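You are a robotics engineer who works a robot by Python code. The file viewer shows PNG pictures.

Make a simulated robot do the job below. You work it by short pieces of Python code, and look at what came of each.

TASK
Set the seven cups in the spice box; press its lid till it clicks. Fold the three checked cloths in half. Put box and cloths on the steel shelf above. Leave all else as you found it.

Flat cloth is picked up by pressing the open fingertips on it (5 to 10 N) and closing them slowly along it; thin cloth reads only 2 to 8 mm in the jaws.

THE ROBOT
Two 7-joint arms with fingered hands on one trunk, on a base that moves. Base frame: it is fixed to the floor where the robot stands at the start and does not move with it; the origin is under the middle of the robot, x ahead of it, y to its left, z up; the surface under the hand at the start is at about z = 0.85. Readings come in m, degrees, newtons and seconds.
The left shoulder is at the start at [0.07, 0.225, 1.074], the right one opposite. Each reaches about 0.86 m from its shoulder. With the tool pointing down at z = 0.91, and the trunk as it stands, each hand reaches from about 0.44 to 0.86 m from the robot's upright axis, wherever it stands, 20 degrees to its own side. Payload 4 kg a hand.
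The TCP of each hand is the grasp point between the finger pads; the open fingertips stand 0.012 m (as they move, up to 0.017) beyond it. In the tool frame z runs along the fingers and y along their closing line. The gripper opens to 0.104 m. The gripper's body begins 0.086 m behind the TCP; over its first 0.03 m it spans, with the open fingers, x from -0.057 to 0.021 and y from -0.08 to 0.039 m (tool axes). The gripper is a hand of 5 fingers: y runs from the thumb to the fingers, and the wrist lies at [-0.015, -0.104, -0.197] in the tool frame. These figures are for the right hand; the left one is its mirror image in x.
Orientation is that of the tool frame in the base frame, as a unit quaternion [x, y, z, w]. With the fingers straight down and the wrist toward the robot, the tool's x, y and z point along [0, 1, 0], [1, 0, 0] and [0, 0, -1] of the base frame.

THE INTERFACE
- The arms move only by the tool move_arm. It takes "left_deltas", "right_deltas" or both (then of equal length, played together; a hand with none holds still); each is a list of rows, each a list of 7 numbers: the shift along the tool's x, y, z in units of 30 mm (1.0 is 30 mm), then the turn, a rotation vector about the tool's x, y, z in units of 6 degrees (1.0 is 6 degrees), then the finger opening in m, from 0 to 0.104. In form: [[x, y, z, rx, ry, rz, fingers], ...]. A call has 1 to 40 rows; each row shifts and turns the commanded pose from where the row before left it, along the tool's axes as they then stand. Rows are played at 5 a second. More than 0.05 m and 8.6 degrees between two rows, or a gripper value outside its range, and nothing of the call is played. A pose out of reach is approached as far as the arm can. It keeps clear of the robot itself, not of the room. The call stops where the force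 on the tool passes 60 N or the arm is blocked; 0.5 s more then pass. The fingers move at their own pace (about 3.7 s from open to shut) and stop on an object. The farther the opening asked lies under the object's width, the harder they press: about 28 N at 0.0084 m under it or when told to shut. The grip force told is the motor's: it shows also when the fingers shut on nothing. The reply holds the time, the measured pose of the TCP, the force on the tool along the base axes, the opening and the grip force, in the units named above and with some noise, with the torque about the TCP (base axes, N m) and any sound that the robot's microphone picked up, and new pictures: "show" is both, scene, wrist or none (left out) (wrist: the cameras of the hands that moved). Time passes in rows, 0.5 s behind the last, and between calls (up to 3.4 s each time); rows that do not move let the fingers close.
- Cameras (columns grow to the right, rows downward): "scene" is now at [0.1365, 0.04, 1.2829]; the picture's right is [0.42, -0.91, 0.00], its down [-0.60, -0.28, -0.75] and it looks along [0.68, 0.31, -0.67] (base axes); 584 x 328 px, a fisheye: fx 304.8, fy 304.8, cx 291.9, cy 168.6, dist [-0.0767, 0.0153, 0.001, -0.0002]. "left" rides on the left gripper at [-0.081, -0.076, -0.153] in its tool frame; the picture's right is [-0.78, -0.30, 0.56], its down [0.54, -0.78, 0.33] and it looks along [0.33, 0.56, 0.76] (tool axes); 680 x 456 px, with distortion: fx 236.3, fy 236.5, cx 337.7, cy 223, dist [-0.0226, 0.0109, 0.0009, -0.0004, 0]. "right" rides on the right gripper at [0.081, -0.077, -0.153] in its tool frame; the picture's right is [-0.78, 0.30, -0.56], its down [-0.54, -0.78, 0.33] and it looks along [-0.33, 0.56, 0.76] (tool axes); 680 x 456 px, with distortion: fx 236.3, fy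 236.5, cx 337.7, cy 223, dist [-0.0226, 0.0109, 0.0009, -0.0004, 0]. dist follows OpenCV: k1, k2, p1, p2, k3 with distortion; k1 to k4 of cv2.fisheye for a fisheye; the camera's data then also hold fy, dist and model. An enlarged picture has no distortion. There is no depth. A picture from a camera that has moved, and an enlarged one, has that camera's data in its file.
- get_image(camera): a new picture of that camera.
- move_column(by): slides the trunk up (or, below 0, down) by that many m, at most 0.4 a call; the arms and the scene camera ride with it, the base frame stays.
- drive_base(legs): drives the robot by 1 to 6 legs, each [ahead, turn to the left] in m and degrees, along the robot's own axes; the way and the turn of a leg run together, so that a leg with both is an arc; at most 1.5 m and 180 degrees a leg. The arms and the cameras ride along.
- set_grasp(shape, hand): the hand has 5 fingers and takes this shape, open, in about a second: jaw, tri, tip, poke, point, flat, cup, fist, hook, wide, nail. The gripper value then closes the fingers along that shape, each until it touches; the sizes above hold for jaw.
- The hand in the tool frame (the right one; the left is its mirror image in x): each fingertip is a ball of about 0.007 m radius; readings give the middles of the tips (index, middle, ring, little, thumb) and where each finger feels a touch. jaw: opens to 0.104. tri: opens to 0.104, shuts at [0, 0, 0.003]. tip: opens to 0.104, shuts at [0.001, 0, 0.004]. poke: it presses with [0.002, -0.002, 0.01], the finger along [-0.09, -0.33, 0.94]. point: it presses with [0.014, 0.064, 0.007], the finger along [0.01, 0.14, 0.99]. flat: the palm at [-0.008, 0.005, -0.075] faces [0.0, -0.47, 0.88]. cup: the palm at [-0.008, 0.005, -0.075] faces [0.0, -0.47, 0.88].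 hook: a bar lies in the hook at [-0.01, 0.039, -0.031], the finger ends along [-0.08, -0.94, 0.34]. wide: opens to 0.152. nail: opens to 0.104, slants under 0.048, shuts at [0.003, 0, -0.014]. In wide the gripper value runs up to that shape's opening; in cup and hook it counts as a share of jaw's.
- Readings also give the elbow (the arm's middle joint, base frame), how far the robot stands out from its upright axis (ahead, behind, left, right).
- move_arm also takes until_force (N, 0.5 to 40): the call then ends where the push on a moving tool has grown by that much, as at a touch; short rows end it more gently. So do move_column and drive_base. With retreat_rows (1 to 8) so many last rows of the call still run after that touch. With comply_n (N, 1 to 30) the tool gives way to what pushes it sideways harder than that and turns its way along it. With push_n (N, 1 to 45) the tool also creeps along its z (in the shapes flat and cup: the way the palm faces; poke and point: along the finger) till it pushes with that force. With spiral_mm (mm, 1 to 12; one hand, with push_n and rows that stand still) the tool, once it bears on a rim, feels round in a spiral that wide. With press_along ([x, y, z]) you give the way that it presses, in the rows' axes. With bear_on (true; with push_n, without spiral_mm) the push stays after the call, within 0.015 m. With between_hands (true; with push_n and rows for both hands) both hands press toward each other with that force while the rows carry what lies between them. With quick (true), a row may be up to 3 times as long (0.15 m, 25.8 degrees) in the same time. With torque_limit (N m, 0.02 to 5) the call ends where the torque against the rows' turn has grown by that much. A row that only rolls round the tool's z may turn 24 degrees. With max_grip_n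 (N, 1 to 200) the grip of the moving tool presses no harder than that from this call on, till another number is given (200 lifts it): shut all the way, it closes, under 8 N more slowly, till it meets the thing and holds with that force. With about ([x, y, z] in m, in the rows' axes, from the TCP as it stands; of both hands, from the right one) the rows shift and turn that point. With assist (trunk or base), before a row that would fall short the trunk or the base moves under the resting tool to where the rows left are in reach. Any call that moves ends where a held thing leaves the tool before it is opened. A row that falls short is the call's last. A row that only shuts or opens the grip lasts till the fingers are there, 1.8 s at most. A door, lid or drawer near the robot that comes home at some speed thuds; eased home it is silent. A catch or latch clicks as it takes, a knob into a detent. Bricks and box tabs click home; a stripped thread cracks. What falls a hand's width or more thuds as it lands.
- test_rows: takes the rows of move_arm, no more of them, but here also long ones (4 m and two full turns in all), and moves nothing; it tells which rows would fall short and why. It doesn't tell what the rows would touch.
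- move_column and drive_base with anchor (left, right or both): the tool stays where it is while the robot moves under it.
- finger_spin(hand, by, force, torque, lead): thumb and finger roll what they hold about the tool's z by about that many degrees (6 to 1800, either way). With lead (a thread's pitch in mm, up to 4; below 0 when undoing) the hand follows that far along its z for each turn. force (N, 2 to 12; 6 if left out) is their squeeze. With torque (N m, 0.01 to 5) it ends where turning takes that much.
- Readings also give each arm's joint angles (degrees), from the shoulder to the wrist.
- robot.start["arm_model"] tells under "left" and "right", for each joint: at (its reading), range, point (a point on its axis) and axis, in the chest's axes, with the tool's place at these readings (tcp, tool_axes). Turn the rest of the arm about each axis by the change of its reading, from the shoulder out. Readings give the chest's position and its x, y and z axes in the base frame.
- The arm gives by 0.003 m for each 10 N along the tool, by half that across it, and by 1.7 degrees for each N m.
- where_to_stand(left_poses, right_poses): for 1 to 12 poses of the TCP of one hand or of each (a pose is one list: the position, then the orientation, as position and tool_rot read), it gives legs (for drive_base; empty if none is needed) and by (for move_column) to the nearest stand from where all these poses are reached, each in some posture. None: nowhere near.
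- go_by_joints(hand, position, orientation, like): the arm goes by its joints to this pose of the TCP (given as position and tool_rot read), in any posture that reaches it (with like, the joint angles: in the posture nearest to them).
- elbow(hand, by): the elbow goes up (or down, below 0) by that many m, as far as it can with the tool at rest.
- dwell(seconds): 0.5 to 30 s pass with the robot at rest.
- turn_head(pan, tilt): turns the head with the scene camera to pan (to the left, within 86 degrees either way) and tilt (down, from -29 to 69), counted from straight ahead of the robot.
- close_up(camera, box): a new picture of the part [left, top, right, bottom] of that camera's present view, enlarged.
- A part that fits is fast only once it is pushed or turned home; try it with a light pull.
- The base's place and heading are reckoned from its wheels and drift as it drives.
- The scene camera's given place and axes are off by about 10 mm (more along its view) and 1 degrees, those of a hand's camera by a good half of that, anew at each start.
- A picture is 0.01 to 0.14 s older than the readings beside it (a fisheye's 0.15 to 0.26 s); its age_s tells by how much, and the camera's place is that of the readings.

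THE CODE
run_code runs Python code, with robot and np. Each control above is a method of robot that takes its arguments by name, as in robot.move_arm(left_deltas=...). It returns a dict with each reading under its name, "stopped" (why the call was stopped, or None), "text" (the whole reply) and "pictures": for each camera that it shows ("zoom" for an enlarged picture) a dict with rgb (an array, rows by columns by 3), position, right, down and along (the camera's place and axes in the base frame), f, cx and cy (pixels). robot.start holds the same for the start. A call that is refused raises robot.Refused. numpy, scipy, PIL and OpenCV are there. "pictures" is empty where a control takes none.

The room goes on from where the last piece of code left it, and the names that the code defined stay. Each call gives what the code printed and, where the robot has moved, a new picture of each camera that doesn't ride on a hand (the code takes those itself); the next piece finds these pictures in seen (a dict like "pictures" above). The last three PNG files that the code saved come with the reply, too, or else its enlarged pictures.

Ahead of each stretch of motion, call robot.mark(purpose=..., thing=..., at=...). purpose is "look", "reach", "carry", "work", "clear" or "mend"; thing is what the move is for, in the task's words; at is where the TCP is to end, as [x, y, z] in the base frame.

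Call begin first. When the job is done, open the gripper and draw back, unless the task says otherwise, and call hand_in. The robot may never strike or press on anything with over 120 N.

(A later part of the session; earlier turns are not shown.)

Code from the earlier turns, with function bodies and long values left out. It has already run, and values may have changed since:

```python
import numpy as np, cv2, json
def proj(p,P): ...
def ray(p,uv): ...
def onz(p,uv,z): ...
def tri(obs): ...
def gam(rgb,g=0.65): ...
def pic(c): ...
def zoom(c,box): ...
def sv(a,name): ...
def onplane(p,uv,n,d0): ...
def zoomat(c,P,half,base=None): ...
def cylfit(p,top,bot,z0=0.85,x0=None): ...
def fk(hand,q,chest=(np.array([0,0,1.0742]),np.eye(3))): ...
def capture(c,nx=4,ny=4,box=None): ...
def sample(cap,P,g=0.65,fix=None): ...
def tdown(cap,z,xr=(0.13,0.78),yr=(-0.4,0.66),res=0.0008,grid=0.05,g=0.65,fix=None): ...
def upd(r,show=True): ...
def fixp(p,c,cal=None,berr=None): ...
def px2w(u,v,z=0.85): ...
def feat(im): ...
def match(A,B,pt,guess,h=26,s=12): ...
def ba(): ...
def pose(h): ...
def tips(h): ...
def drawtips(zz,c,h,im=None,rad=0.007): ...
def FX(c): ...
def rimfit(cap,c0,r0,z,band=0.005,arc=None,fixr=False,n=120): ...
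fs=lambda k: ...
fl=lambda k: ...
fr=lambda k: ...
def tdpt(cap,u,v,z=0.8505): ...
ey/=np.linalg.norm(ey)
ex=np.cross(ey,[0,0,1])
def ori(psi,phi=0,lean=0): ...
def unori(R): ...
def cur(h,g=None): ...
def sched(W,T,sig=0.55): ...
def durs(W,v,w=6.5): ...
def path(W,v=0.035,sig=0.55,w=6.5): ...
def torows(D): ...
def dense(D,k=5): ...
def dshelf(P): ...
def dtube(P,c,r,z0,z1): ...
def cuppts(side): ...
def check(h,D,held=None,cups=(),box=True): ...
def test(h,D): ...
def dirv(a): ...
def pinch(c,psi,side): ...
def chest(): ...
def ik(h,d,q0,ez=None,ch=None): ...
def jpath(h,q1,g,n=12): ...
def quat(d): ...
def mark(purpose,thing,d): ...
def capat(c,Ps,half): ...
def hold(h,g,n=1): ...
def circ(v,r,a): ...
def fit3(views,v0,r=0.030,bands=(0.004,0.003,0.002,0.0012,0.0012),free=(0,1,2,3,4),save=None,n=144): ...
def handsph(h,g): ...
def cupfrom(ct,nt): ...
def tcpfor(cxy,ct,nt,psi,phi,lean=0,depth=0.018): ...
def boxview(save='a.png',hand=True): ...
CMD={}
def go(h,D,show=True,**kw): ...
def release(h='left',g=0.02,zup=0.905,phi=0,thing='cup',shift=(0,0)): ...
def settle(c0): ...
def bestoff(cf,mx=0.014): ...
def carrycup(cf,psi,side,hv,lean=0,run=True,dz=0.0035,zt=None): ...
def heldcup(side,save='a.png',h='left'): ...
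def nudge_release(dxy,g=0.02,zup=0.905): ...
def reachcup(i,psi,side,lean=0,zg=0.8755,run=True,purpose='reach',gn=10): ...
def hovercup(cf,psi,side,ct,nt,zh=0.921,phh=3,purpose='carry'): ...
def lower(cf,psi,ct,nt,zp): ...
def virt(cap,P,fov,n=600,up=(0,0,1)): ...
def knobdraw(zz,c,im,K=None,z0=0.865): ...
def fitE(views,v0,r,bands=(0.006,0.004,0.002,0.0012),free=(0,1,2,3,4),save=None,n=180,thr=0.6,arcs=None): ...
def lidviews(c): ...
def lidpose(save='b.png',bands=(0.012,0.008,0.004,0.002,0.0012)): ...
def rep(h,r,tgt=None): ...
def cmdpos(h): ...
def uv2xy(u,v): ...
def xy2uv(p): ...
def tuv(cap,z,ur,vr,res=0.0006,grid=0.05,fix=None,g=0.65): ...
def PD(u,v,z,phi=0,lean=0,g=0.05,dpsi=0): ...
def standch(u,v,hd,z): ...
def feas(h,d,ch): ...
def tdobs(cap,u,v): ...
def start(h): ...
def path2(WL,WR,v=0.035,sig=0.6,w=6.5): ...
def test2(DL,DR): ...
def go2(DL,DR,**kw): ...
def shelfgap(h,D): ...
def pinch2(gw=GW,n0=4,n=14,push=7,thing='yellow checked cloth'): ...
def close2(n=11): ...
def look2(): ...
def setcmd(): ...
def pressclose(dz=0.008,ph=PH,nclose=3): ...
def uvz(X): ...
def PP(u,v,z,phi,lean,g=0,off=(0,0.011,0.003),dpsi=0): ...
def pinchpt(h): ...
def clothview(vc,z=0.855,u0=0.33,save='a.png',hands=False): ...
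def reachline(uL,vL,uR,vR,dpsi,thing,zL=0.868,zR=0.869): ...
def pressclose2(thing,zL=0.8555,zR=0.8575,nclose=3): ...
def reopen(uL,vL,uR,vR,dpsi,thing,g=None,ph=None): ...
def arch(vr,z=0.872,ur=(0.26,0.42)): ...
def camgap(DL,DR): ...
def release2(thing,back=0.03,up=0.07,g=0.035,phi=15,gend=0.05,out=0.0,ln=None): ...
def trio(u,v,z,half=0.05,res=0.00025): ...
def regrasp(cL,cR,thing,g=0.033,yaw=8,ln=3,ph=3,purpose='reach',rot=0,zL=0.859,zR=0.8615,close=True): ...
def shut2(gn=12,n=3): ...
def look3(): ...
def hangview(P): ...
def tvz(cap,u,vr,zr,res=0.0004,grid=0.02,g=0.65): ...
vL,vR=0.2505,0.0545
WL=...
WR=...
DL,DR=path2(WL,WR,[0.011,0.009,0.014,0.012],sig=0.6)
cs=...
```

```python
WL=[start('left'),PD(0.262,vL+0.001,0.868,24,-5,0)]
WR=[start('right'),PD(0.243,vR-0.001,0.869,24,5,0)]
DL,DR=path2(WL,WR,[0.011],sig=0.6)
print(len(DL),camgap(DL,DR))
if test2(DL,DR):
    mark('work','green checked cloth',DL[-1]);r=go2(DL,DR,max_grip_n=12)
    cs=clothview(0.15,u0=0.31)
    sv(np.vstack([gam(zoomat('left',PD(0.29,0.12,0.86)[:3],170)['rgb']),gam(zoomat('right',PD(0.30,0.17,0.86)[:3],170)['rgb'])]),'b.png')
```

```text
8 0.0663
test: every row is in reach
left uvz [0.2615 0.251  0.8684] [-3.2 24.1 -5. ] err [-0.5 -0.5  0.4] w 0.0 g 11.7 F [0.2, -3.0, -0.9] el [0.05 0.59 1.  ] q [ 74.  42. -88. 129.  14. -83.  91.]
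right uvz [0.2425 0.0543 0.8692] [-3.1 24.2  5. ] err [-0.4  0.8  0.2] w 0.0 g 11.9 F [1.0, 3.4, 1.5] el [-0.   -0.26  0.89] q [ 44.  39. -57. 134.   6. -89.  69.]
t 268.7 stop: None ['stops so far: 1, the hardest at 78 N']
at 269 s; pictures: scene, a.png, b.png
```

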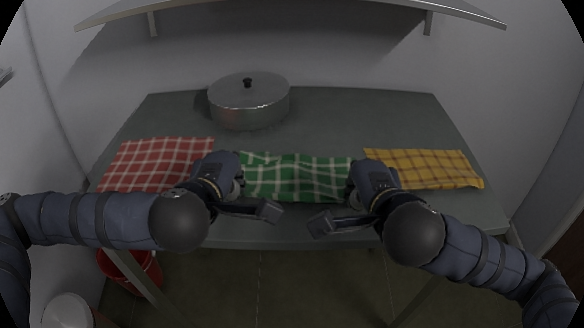

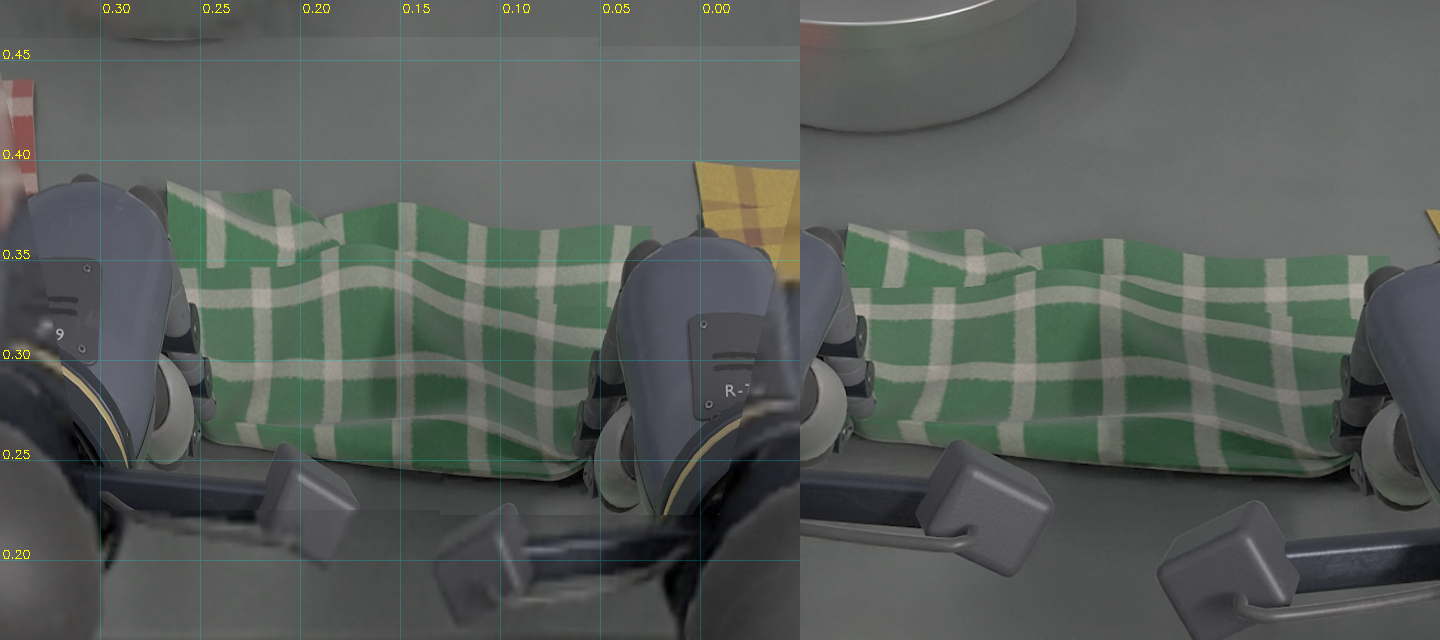

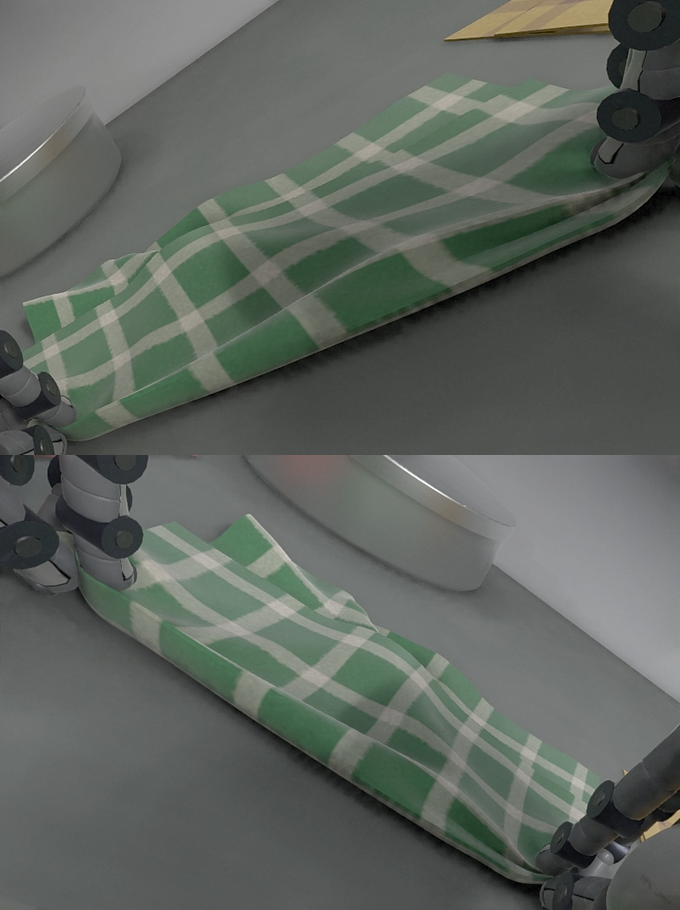

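```python
D=[]
for h,s in(('left',1),('right',-1)):
    a=start(h);u,v=xy2uv(a)
    m=PD(u+0.004,v,0.871,18,-s*5,0.034)
    b=PD(u+0.008,v,0.874,12,-s*5,0.034)
    c=PD(u+0.012,v,0.893,6,-s*4,0.034)
    e=PD(u+0.035,v,0.897,0,-s*3,0.034)
    D.append(np.vstack([a,np.r_[(a[:6]+m[:6])/2,0.034],m,(m+b)/2,b,sched([b,c,e],[2.5,2.5],0.6)[1:]]))
print(len(D[0]),camgap(*D),shelfgap('left',D[0]))
if test2(*D):
    mark('clear','green checked cloth',D[0][-1]);r=go2(*D)
    cs=clothview(0.15,u0=0.31)
    sv(np.vstack([gam(zoomat('left',PD(0.29,0.15,0.86)[:3],200)['rgb']),gam(zoomat('right',PD(0.30,0.15,0.86)[:3],200)['rgb'])]),'b.png')
```

```text
13 0.0559 0.1772
test: every row is in reach
left uvz [0.2971 0.2502 0.8969] [-3.2  0.1 -2.9] err [ 0.  -1.3 -0.1] w 0.0341 g 0.1 F [-1.4, 0.9, -1.9] el [0.08 0.56 1.05] q [ 84.  35. -80. 109.  53. -84.  72.]
right uvz [0.2775 0.0535 0.8971] [-2.9 -0.3  3.2] err [-0.5 -0.   0.1] w 0.0324 g 0.0 F [-0.4, -0.9, 0.6] el [ 0.06 -0.22  0.94] q [  59.   30.  -49.  114.   39. -102.   58.]
t 271.6 stop: None ['stops so far: 1, the hardest at 78 N']
at 272 s; pictures: scene, a.png, b.png
```

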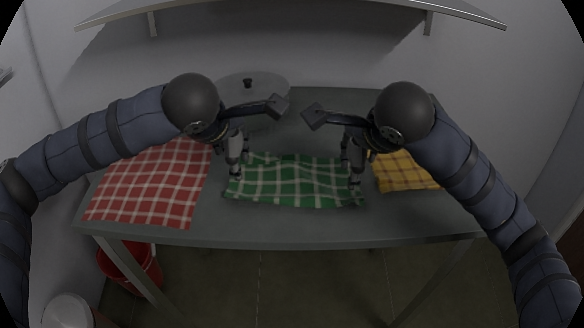

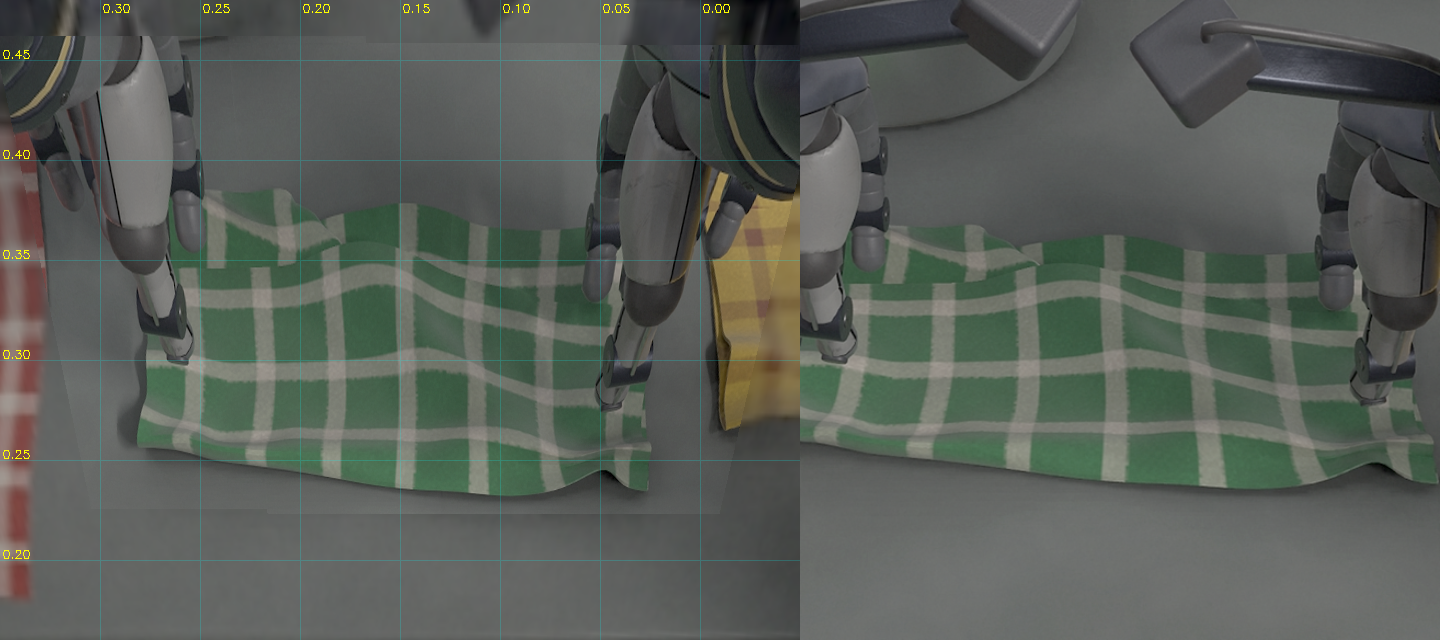

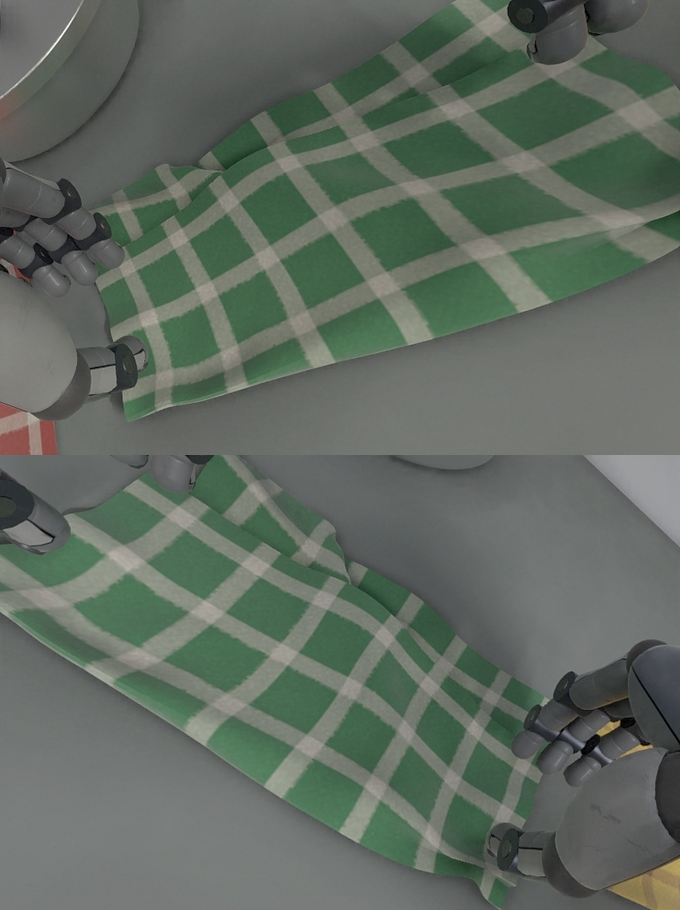

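```python
def stroke2(pL,pR,dL,dR,thing,zL=0.8643,zR=0.8668,g=0.034,ph=-6,ln=4,dpsi=0,purpose='work',dz=0,v=0.008):
    # p = (u,v) of TCP; d = (du,dv) stroke
    W=[]
    for h,s,p,d,z in(('left',1,pL,dL,zL),('right',-1,pR,dR,zR)):
        p=np.array(p);d=np.array(d);z+=dz
        W.append([start(h),PD(*p,z+0.012,ph,-s*ln,g,dpsi),PD(*p,z,ph,-s*ln,g,dpsi),PD(*p,z,ph,-s*ln,g,dpsi),PD(*(p+d),z,ph,-s*ln,g,dpsi)])
    T=np.maximum(durs(W[0],[0.02,0.006,0.01,v],6.5),durs(W[1],[0.02,0.006,0.01,v],6.5));T[2]=1
    DL,DR=sched(W[0],T,0.5),sched(W[1],T,0.5)
    print(len(DL),shelfgap('left',DL),shelfgap('right',DR),camgap(DL,DR))
    if test2(DL,DR) and camgap(DL,DR)>0.05:
        mark(purpose,thing,DL[-1]);return go2(DL,DR)
r=stroke2((0.304,0.2485),(0.287,0.0555),(0.046,0),(0.040,0),'green checked cloth')
if r:
    print(r['left_fingertips'],r['right_fingertips'])
    cs=clothview(0.15,u0=0.32)
    sv(np.vstack([gam(zoomat('left',PD(0.32,0.15,0.86)[:3],220)['rgb']),gam(zoomat('right',PD(0.32,0.15,0.86)[:3],220)['rgb'])]),'b.png')
```

```text
13 0.1287 0.1464 0.0558
test: every row is in reach
left uvz [0.3485 0.2483 0.8658] [-3.2 -5.9 -4.1] err [-1.5 -0.2  1.5] w 0.0353 g 0.0 F [-4.4, 0.5, 4.0] el [0.09 0.53 1.04] q [ 82.  30. -80.  91.  58. -77.  63.]
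right uvz [0.3249 0.0556 0.8681] [-2.8 -6.   3.8] err [-2.1  0.2  1.3] w 0.0331 g 0.0 F [-1.4, 0.1, 3.9] el [ 0.08 -0.2   0.94] q [ 61.  27. -50.  99.  42. -96.  52.]
t 274.5 stop: None ['stops so far: 1, the hardest at 78 N']
[[-0.0054, 0.024, 0.0039], [0.0117, 0.0232, 0.0041], [0.0267, 0.0241, 0.0005], [0.0428, 0.0266, -0.0121], [0.0002, -0.0245, 0.0026]] [[0.0066, 0.0237, 0.0041], [-0.0121, 0.0238, 0.0044], [-0.0271, 0.0249, 0.0002], [-0.0428, 0.0271, -0.0129], [0.0005, -0.025, 0.0032]]
at 274 s; pictures: scene, a.png, b.png
```

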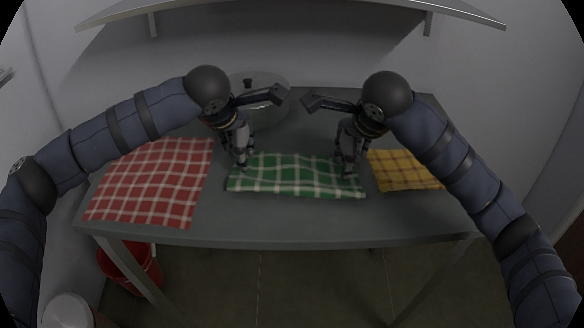

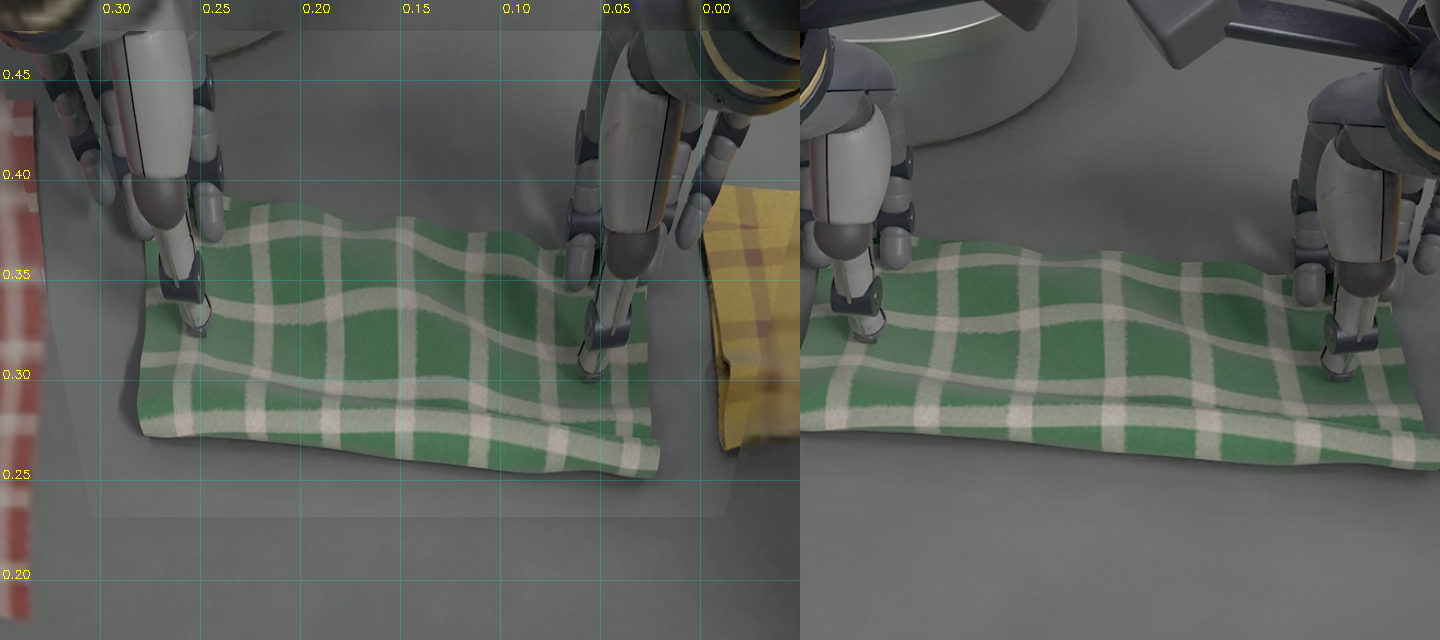

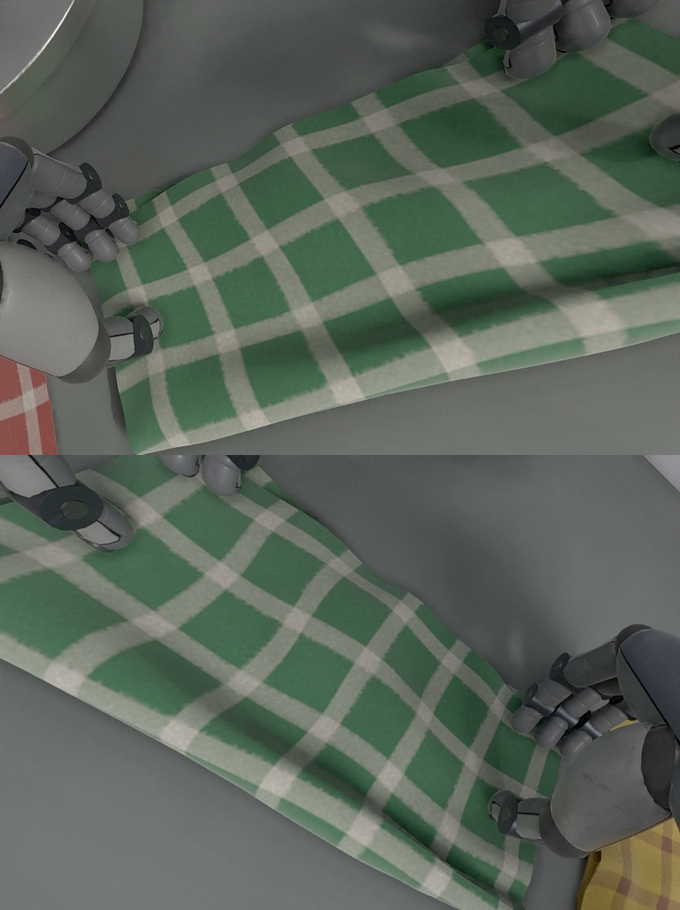

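```python
def fe(stand,poses):
    ch=standch(*stand)
    for nm,dl,dr in poses:
        print(' ',nm,feas('left',dl,ch),'|',feas('right',dr,ch))
def redposes(dp=0):
    return [('edge',PD(0.165,0.568,0.868,28,-5,0,dp),PD(0.165,0.358,0.868,28,5,0,dp)),
            ('mid',PD(0.31,0.568,0.863,0,-5,0,dp),PD(0.31,0.358,0.863,0,5,0,dp)),
            ('far',PD(0.43,0.568,0.87,5,-5,0,dp),PD(0.43,0.358,0.87,5,5,0,dp))]
for st in[(-0.267,0.158,22,1.074),(-0.267,0.158,32,1.074),(-0.29,0.30,15,1.10),(-0.28,0.46,0,1.10)]:
    print(st);fe(st,redposes())
sv(gam(pic('scene')['rgb']),'a.png')
```

```text
(-0.267, 0.158, 22, 1.074)
  edge l q=[ 68.  73. -81. 121.  31. -28.  59.] e=0.0 m=23 el=[-0.3   0.72  1.03] | r q=[  34.   -4.  -63.  116.  -40. -115.   61.] e=0.0 m=0 el=[0.04 0.08 0.81]
  mid l q=[ 81.  36. -77.  74.  75. -58.  18.] e=0.0 m=57 el=[-0.1   0.66  1.03] | r q=[ 82.  18. -83.  91.  45. -92.  93.] e=0.0 m=23 el=[0.21 0.02 1.03]
  far l q=[ 81.   9. -58.  28.  69. -55.  -8.] e=0.0 m=26 el=[0.   0.55 1.03] | r q=[ 82.  15. -80.  68.  41. -79.  78.] e=0.0 m=36 el=[0.21 0.03 1.03]
(-0.267, 0.158, 32, 1.074)
  edge l q=[ 58.  55. -66. 114.  43. -34.  38.] e=0.0 m=30 el=[-0.31  0.7   0.97] | r q=[  26.   -0.  -54.  123.  -49. -115.   54.] e=0.0 m=0 el=[0.03 0.1  0.78]
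  mid l q=[ 82.  18. -77.  60.  77. -58.  10.] e=0.0 m=41 el=[-0.1   0.63  1.03] | r q=[ 81.  33. -82. 102.  46. -96.  98.] e=0.0 m=19 el=[0.24 0.02 1.03]
  far l q=[ 86. -10. -66.   7.  82. -46. -20.] e=15.3 m=5 el=[-0.01  0.49  1.06] | r q=[ 81.  32. -80.  81.  41. -83.  83.] e=0.0 m=32 el=[0.24 0.02 1.03]
(-0.29, 0.3, 15, 1.1)
  edge l q=[ 53.  61. -74. 133.   8. -55.  76.] e=0.0 m=11 el=[-0.21  0.84  1.  ] | r q=[  44.   23.  -75.  134.  -19. -115.   79.] e=0.2 m=0 el=[0.08 0.05 0.88]
  mid l q=[ 81.  34. -85.  87.  62. -59.  45.] e=0.0 m=56 el=[-0.05  0.77  1.06] | r q=[ 82.  33. -87. 102.  46. -83.  88.] e=0.0 m=32 el=[0.15 0.02 1.06]
  far l q=[ 82.  16. -82.  51.  68. -49.  26.] e=0.0 m=39 el=[0.01 0.69 1.06] | r q=[ 82.  27. -85.  77.  45. -70.  74.] e=0.0 m=45 el=[0.16 0.05 1.06]
(-0.28, 0.46, 0, 1.1)
  edge l q=[ 66.  46. -96. 144.  -3. -94.  96.] e=0.6 m=0 el=[0.01 0.91 1.  ] | r q=[  83.   42. -112.  144.    1.  -95.  110.] e=0.0 m=0 el=[0.05 0.03 1.06]
  mid l q=[ 81.  38. -86. 104.  50. -72.  72.] e=0.0 m=40 el=[0.06 0.87 1.06] | r q=[ 81.  37. -86. 104.  50. -72.  73.] e=0.0 m=40 el=[0.06 0.05 1.06]
  far l q=[ 82.  28. -85.  76.  51. -60.  59.] e=0.0 m=51 el=[0.09 0.82 1.06] | r q=[ 82.  27. -85.  76.  51. -60.  59.] e=0.0 m=50 el=[0.09 0.1  1.06]
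at 274 s; pictures: a.png
```

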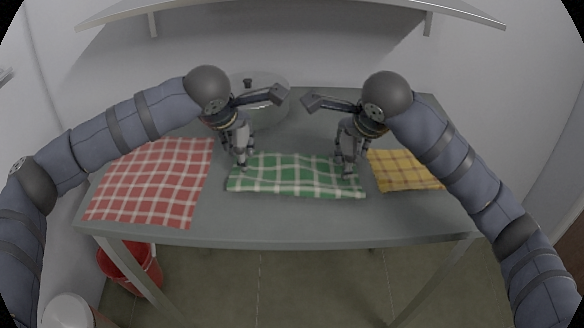

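```python
D=[]
for h,s in(('left',1),('right',-1)):
    a=start(h);u,v=xy2uv(a)
    D.append([a,PD(u,v,0.885,-5,-s*4,0.04),PD(u+0.005,v+0.02,0.92,0,-s*4,0.06,-6)])
DL,DR=path2(*D,[0.012,0.025],sig=0.6)
print(len(DL),camgap(DL,DR),shelfgap('left',DL),check('left',DL))
if test2(DL,DR):
    mark('clear','green checked cloth',DL[-1]);r=go2(DL,DR)
    csg=clothview(0.15,u0=0.32,save='b.png')
    robot.mark(purpose='reach',thing='red checked cloth',at=[float(x) for x in PD(0.30,0.564,0.863)[:3]])
    r=upd(robot.drive_base(legs=[[0,21.5]]));CMD.clear();setcmd()
    print(r['robot x, y, heading'],[ (uvz(cur(h)),cur(h)[3:6].round(1)) for h in('left','right')])
    cs=clothview(0.46,z=0.853,u0=0.30)
```

```text
7 0.0542 0.118 {'shelf': 0.118, 'wall': 0.2866, 'hand-box': 0.0591, 'low': 0.8513}
test: every row is in reach
left uvz [0.3549 0.2681 0.9201] [-9.1 -0.1 -4.2] err [-0.2 -0.4  0.1] w 0.0581 g 0.0 F [-1.4, -1.4, -1.6] el [0.08 0.56 1.06] q [ 85.  35. -77.  95.  60. -76.  55.]
right uvz [0.3313 0.0753 0.9196] [-8.7 -0.2  4.1] err [-0.7 -0.2 -0.4] w 0.06 g 0.0 F [-0.9, -0.2, 1.4] el [ 0.09 -0.18  0.96] q [  66.   23.  -50.  101.   36. -101.   59.]
t 276.1 stop: None ['stops so far: 1, the hardest at 78 N']
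t 277.9 stopped: None
  left [0.294, 0.4775, 0.9191] [0.623, 0.782, -0.024, 0.028] F [-1.1, 0.4, 1.1] w 0.0586 g 0.1 el [-0.059, 0.664, 1.058]
  right [0.3349, 0.2885, 0.9193] [0.624, 0.78, 0.02, -0.028] F [1.4, -0.4, 2.5] w 0.06 g 0.1 el [0.191, -0.028, 0.961]
[-0.2564, 0.1733, 19.3] [(array([0.269 , 0.492 , 0.9191]), array([12.9, -0.2, -4.2])), (array([0.3196, 0.3054, 0.9193]), array([12.7, -0.2,  3.9]))]
at 278 s; pictures: scene, b.png, a.png
```

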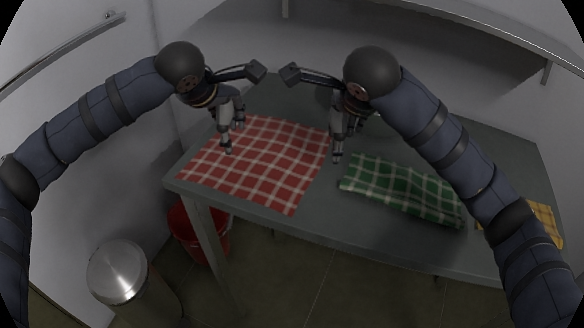

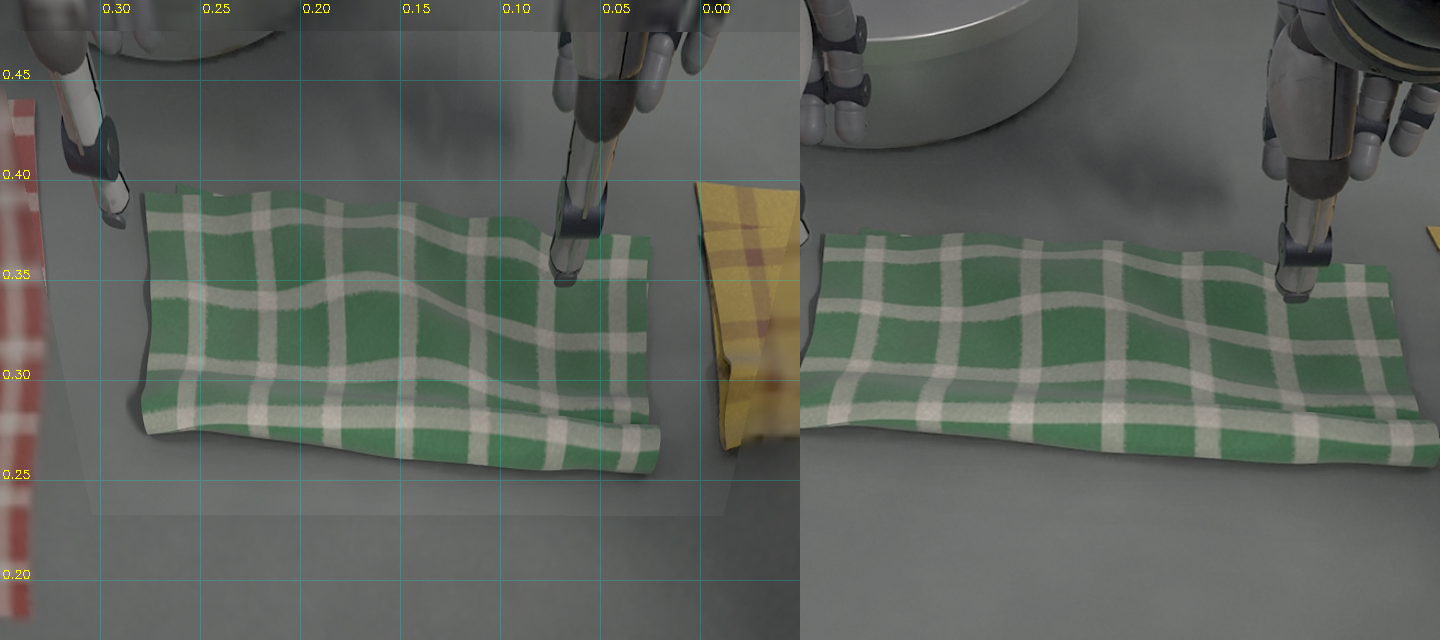

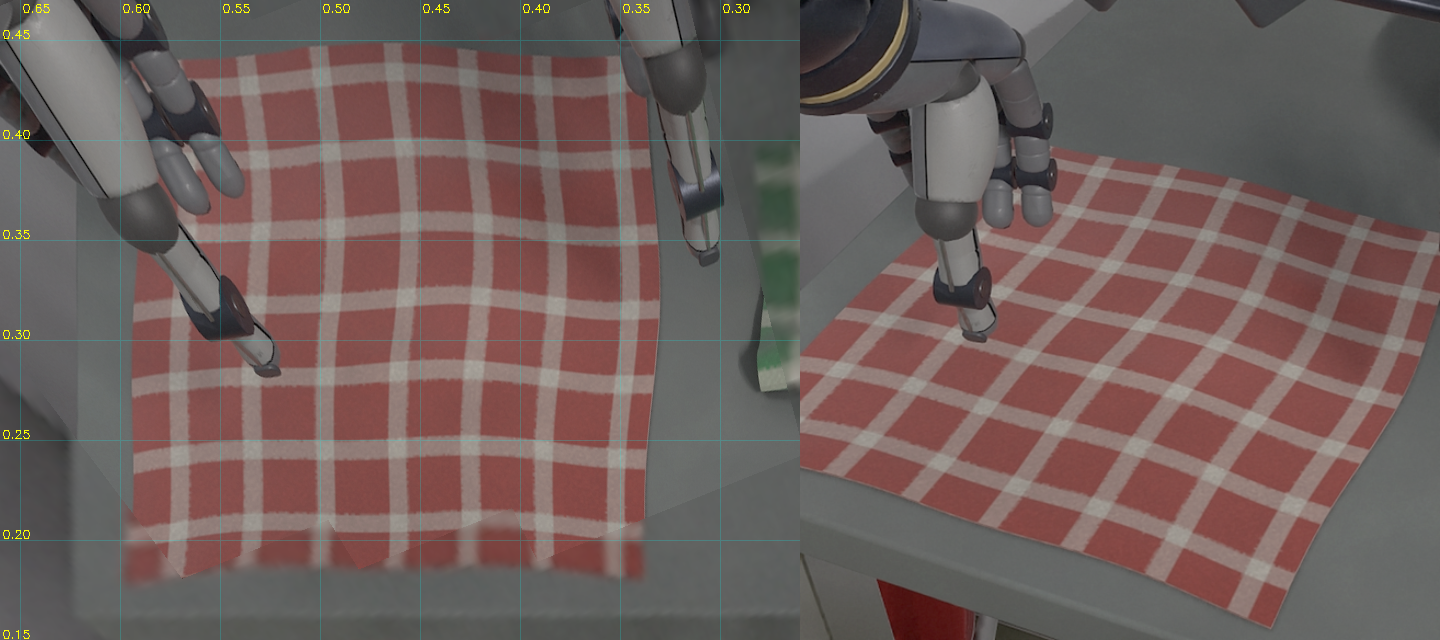

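```python
W=[]
for h,s,u,v,ph,z in(('left',1,0.303,0.564,0.5,0.8570),('right',-1,0.304,0.364,-0.5,0.8590)):
    W.append([start(h),PD(u,v,0.893,ph,-s*3,0.06),PD(u,v,0.869,ph,-s*3,0.06),PD(u,v,z,ph,-s*3,0.06)])
DL,DR=path2(*W,[0.025,0.011,0.004],sig=0.6)
DL=np.vstack([DL,DL[-1],DL[-1]]);DR=np.vstack([DR,DR[-1],DR[-1]])
print(len(DL),camgap(DL,DR),shelfgap('left',DL),check('right',DR))
if test2(DL,DR) and camgap(DL,DR)>0.049:
    mark('reach','red checked cloth',DL[-1]);r=go2(DL,DR)
    for h in('left','right'): print(h,r[h+'_ft_torque'],r[h+'_fingertips'],[uvz(t) for t in tips(h)])
    look3()
```

```text
14 0.0521 0.1785 {'shelf': 0.1403, 'wall': 0.3195, 'hand-box': 0.0987, 'low': 0.8482}
test: every row is in reach
left uvz [0.3029 0.5635 0.8624] [-2.9  0.6 -2.8] err [-0.1 -0.5  5.4] w 0.061 g 0.1 F [-0.6, 0.7, 8.1] el [-0.1   0.66  1.03] q [ 79.  36. -75.  78.  70. -59.  21.]
right uvz [0.3039 0.3643 0.8645] [-2.8  0.2  3.1] err [-0.   0.3  5.5] w 0.061 g 0.0 F [0.7, 0.6, 8.9] el [0.19 0.04 0.97] q [  68.   13.  -65.   90.   29. -103.   81.]
t 281.0 stop: None ['stops so far: 1, the hardest at 78 N']
left [0.03, 0.14, 0.12] [[-0.0058, 0.0376, 0.0046], [0.011, 0.0372, 0.0039], [0.0265, 0.0372, -0.0005], [0.0426, 0.0384, -0.0115], [0.0016, -0.037, 0.003]] [array([0.3405, 0.5576, 0.8585]), array([0.3401, 0.5744, 0.8584]), array([0.3401, 0.5901, 0.862 ]), array([0.3411, 0.6067, 0.8722]), array([0.2659, 0.565 , 0.8589])]
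right [0.03, -0.3, 0.06] [[0.0064, 0.0357, 0.0044], [-0.011, 0.0366, 0.0031], [-0.0271, 0.037, 0.0003], [-0.0424, 0.0388, -0.012], [0.0, -0.0375, 0.0025]] [array([0.3397, 0.371 , 0.8606]), array([0.3406, 0.3536, 0.861 ]), array([0.341 , 0.3374, 0.8629]), array([0.3428, 0.3214, 0.8744]), array([0.2665, 0.3644, 0.8618])]
at 281 s; pictures: scene, a.png, b.png, c.png
```

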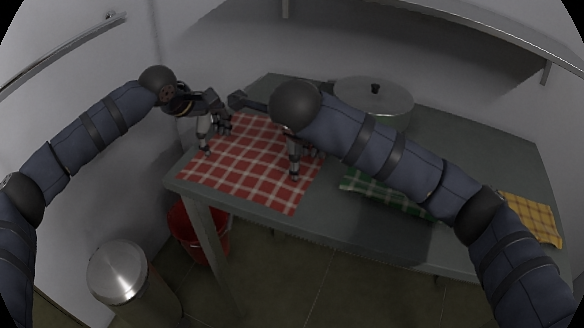

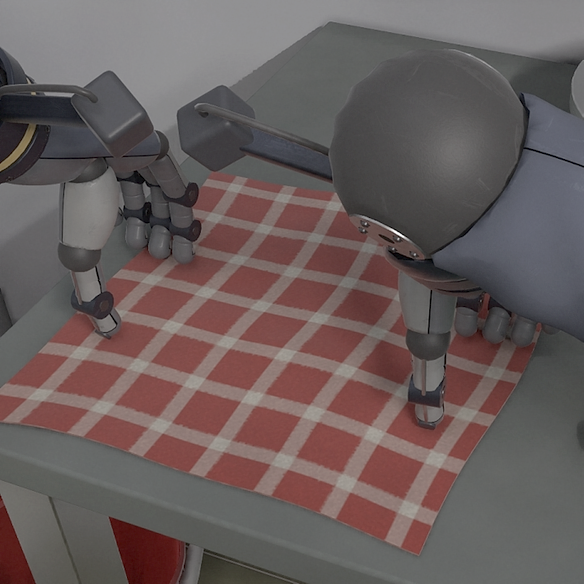

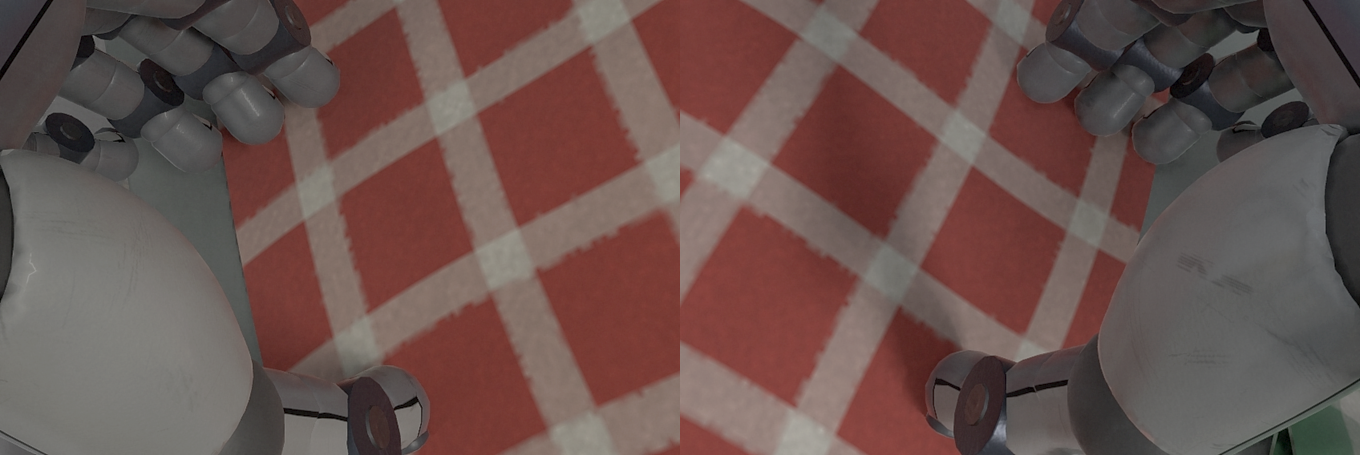

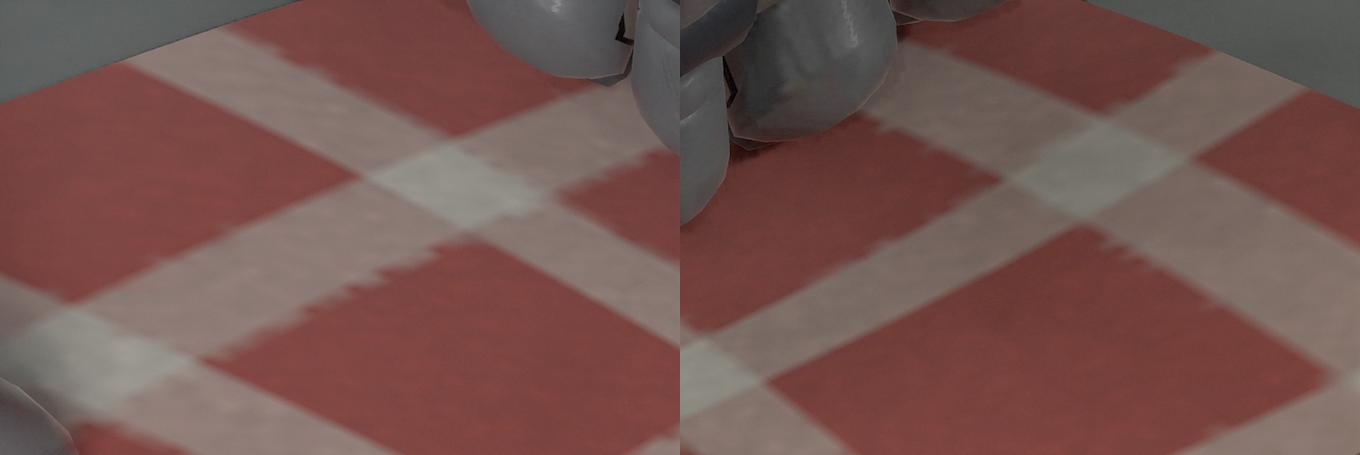

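```python
aL=start('left');aR=start('right');bR=aR.copy();bR[4]=1.0
cL=aL.copy();cL[6]=0;cR=bR.copy();cR[6]=0
DL=np.array([aL,aL,aL,cL,cL,cL]);DR=np.array([aR,bR,bR,cR,cR,cR])
mark('work','red checked cloth',np.r_[DL[-1][:2],0.863])
r=go2(DL,DR,max_grip_n=14)
for h in('left','right'): print(h,r[h+'_ft_torque'],r[h+'_fingertips'])
look3()
```

```text
left uvz [0.3053 0.5629 0.8615] [-3.1  1.3 -2.8] err [ 2.3 -1.3  4.5] w 0.0149 g 14.3 F [1.4, -0.3, 5.6] el [-0.1   0.66  1.03] q [ 79.  36. -75.  78.  69. -59.  21.]
right uvz [0.3056 0.3634 0.8634] [-2.8  1.5  3.3] err [ 1.6 -0.7  4.4] w 0.0125 g 14.2 F [3.2, 1.4, 7.7] el [0.19 0.04 0.96] q [  68.   13.  -65.   91.   28. -103.   82.]
t 285.1 stop: None ['stops so far: 1, the hardest at 78 N']
left [0.0, -0.39, 0.03] [[-0.0055, -0.0034, 0.0014], [0.0113, 0.0275, 0.0027], [0.0276, 0.0057, 0.0012], [0.0429, 0.0084, -0.012], [0.0007, -0.012, 0.0012]]
right [-0.22, -0.25, -0.1] [[0.0073, -0.0039, 0.0017], [-0.0112, 0.0249, 0.0028], [-0.0276, 0.0031, 0.0008], [-0.0438, 0.0051, -0.0116], [-0.0003, -0.0113, 0.0011]]
at 285 s; pictures: scene, a.png, b.png, c.png
```

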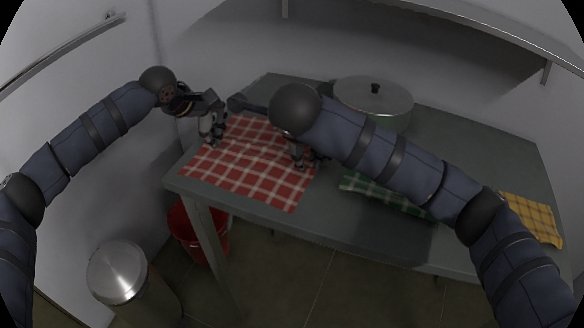

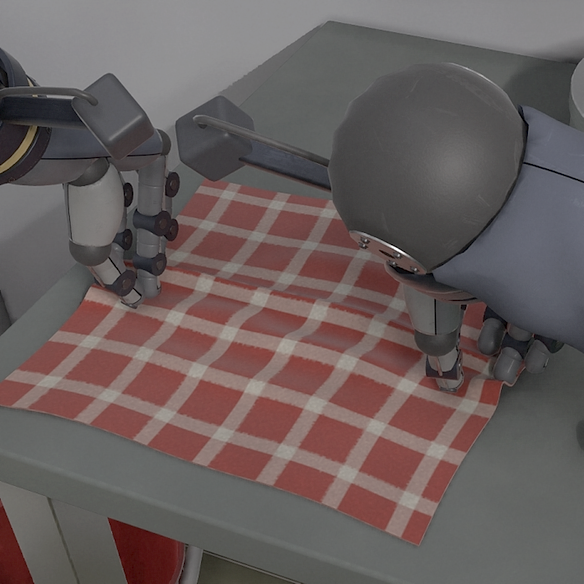

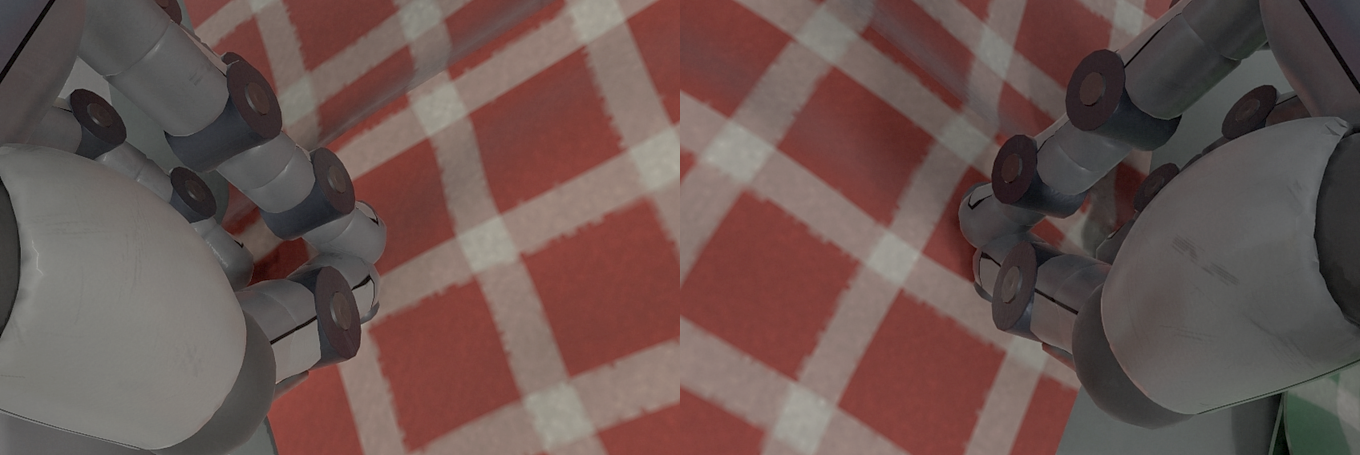

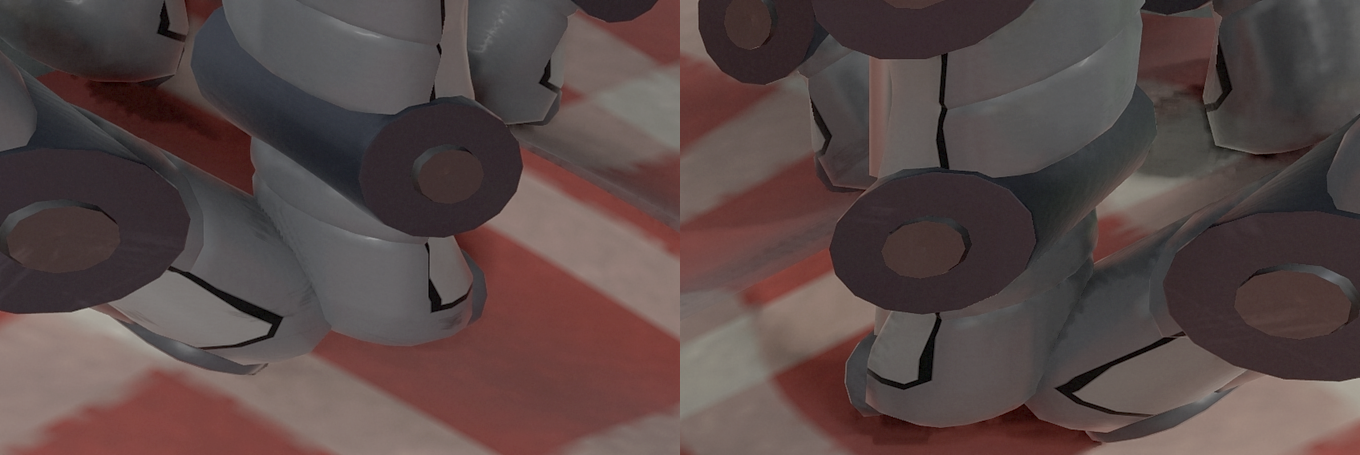

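```python
D=[]
for h,s,u,v,ph,z in(('left',1,0.303,0.564,1.2,0.8592),('right',-1,0.303,0.364,1.7,0.8615)):
    a=start(h);b=PD(u,v,z,ph,-s*3,0.042);c=PD(u-0.02,v,z,ph,-s*3,0.042)
    D.append(np.vstack([a,b,b,b,b,b,np.linspace(b,c,5)[1:],c,c]))
mark('mend','red checked cloth',D[0][-1])
r=go2(*D,max_grip_n=14)
for h in('left','right'): print(h,r[h+'_ft_torque'],r[h+'_fingertips'])
look3()
```

```text
left uvz [0.285  0.5626 0.8624] [-3.1  1.5 -2.8] err [ 1.9 -1.5  3.2] w 0.0442 g 0.0 F [3.1, -0.7, 1.8] el [-0.12  0.67  1.03] q [ 78.  40. -75.  84.  68. -59.  23.]
right uvz [0.2844 0.3637 0.8647] [-3.   1.6  3.4] err [ 1.3 -0.3  3.2] w 0.0432 g 0.0 F [3.4, 0.6, 6.5] el [0.19 0.04 0.96] q [  67.   13.  -65.   95.   28. -106.   84.]
t 288.0 stop: None ['stops so far: 1, the hardest at 78 N']
left [-0.01, -0.1, 0.06] [[-0.0064, 0.028, 0.0037], [0.0112, 0.0297, 0.0051], [0.0274, 0.0283, -0.0003], [0.0433, 0.0308, -0.0121], [0.0003, -0.0286, 0.0032]]
right [0.19, 0.11, -0.08] [[0.006, 0.0272, 0.0037], [-0.0107, 0.0265, 0.0037], [-0.0283, 0.0282, -0.0006], [-0.0426, 0.0311, -0.0132], [0.0004, -0.0287, 0.0028]]
at 288 s; pictures: scene, a.png, b.png, c.png
```

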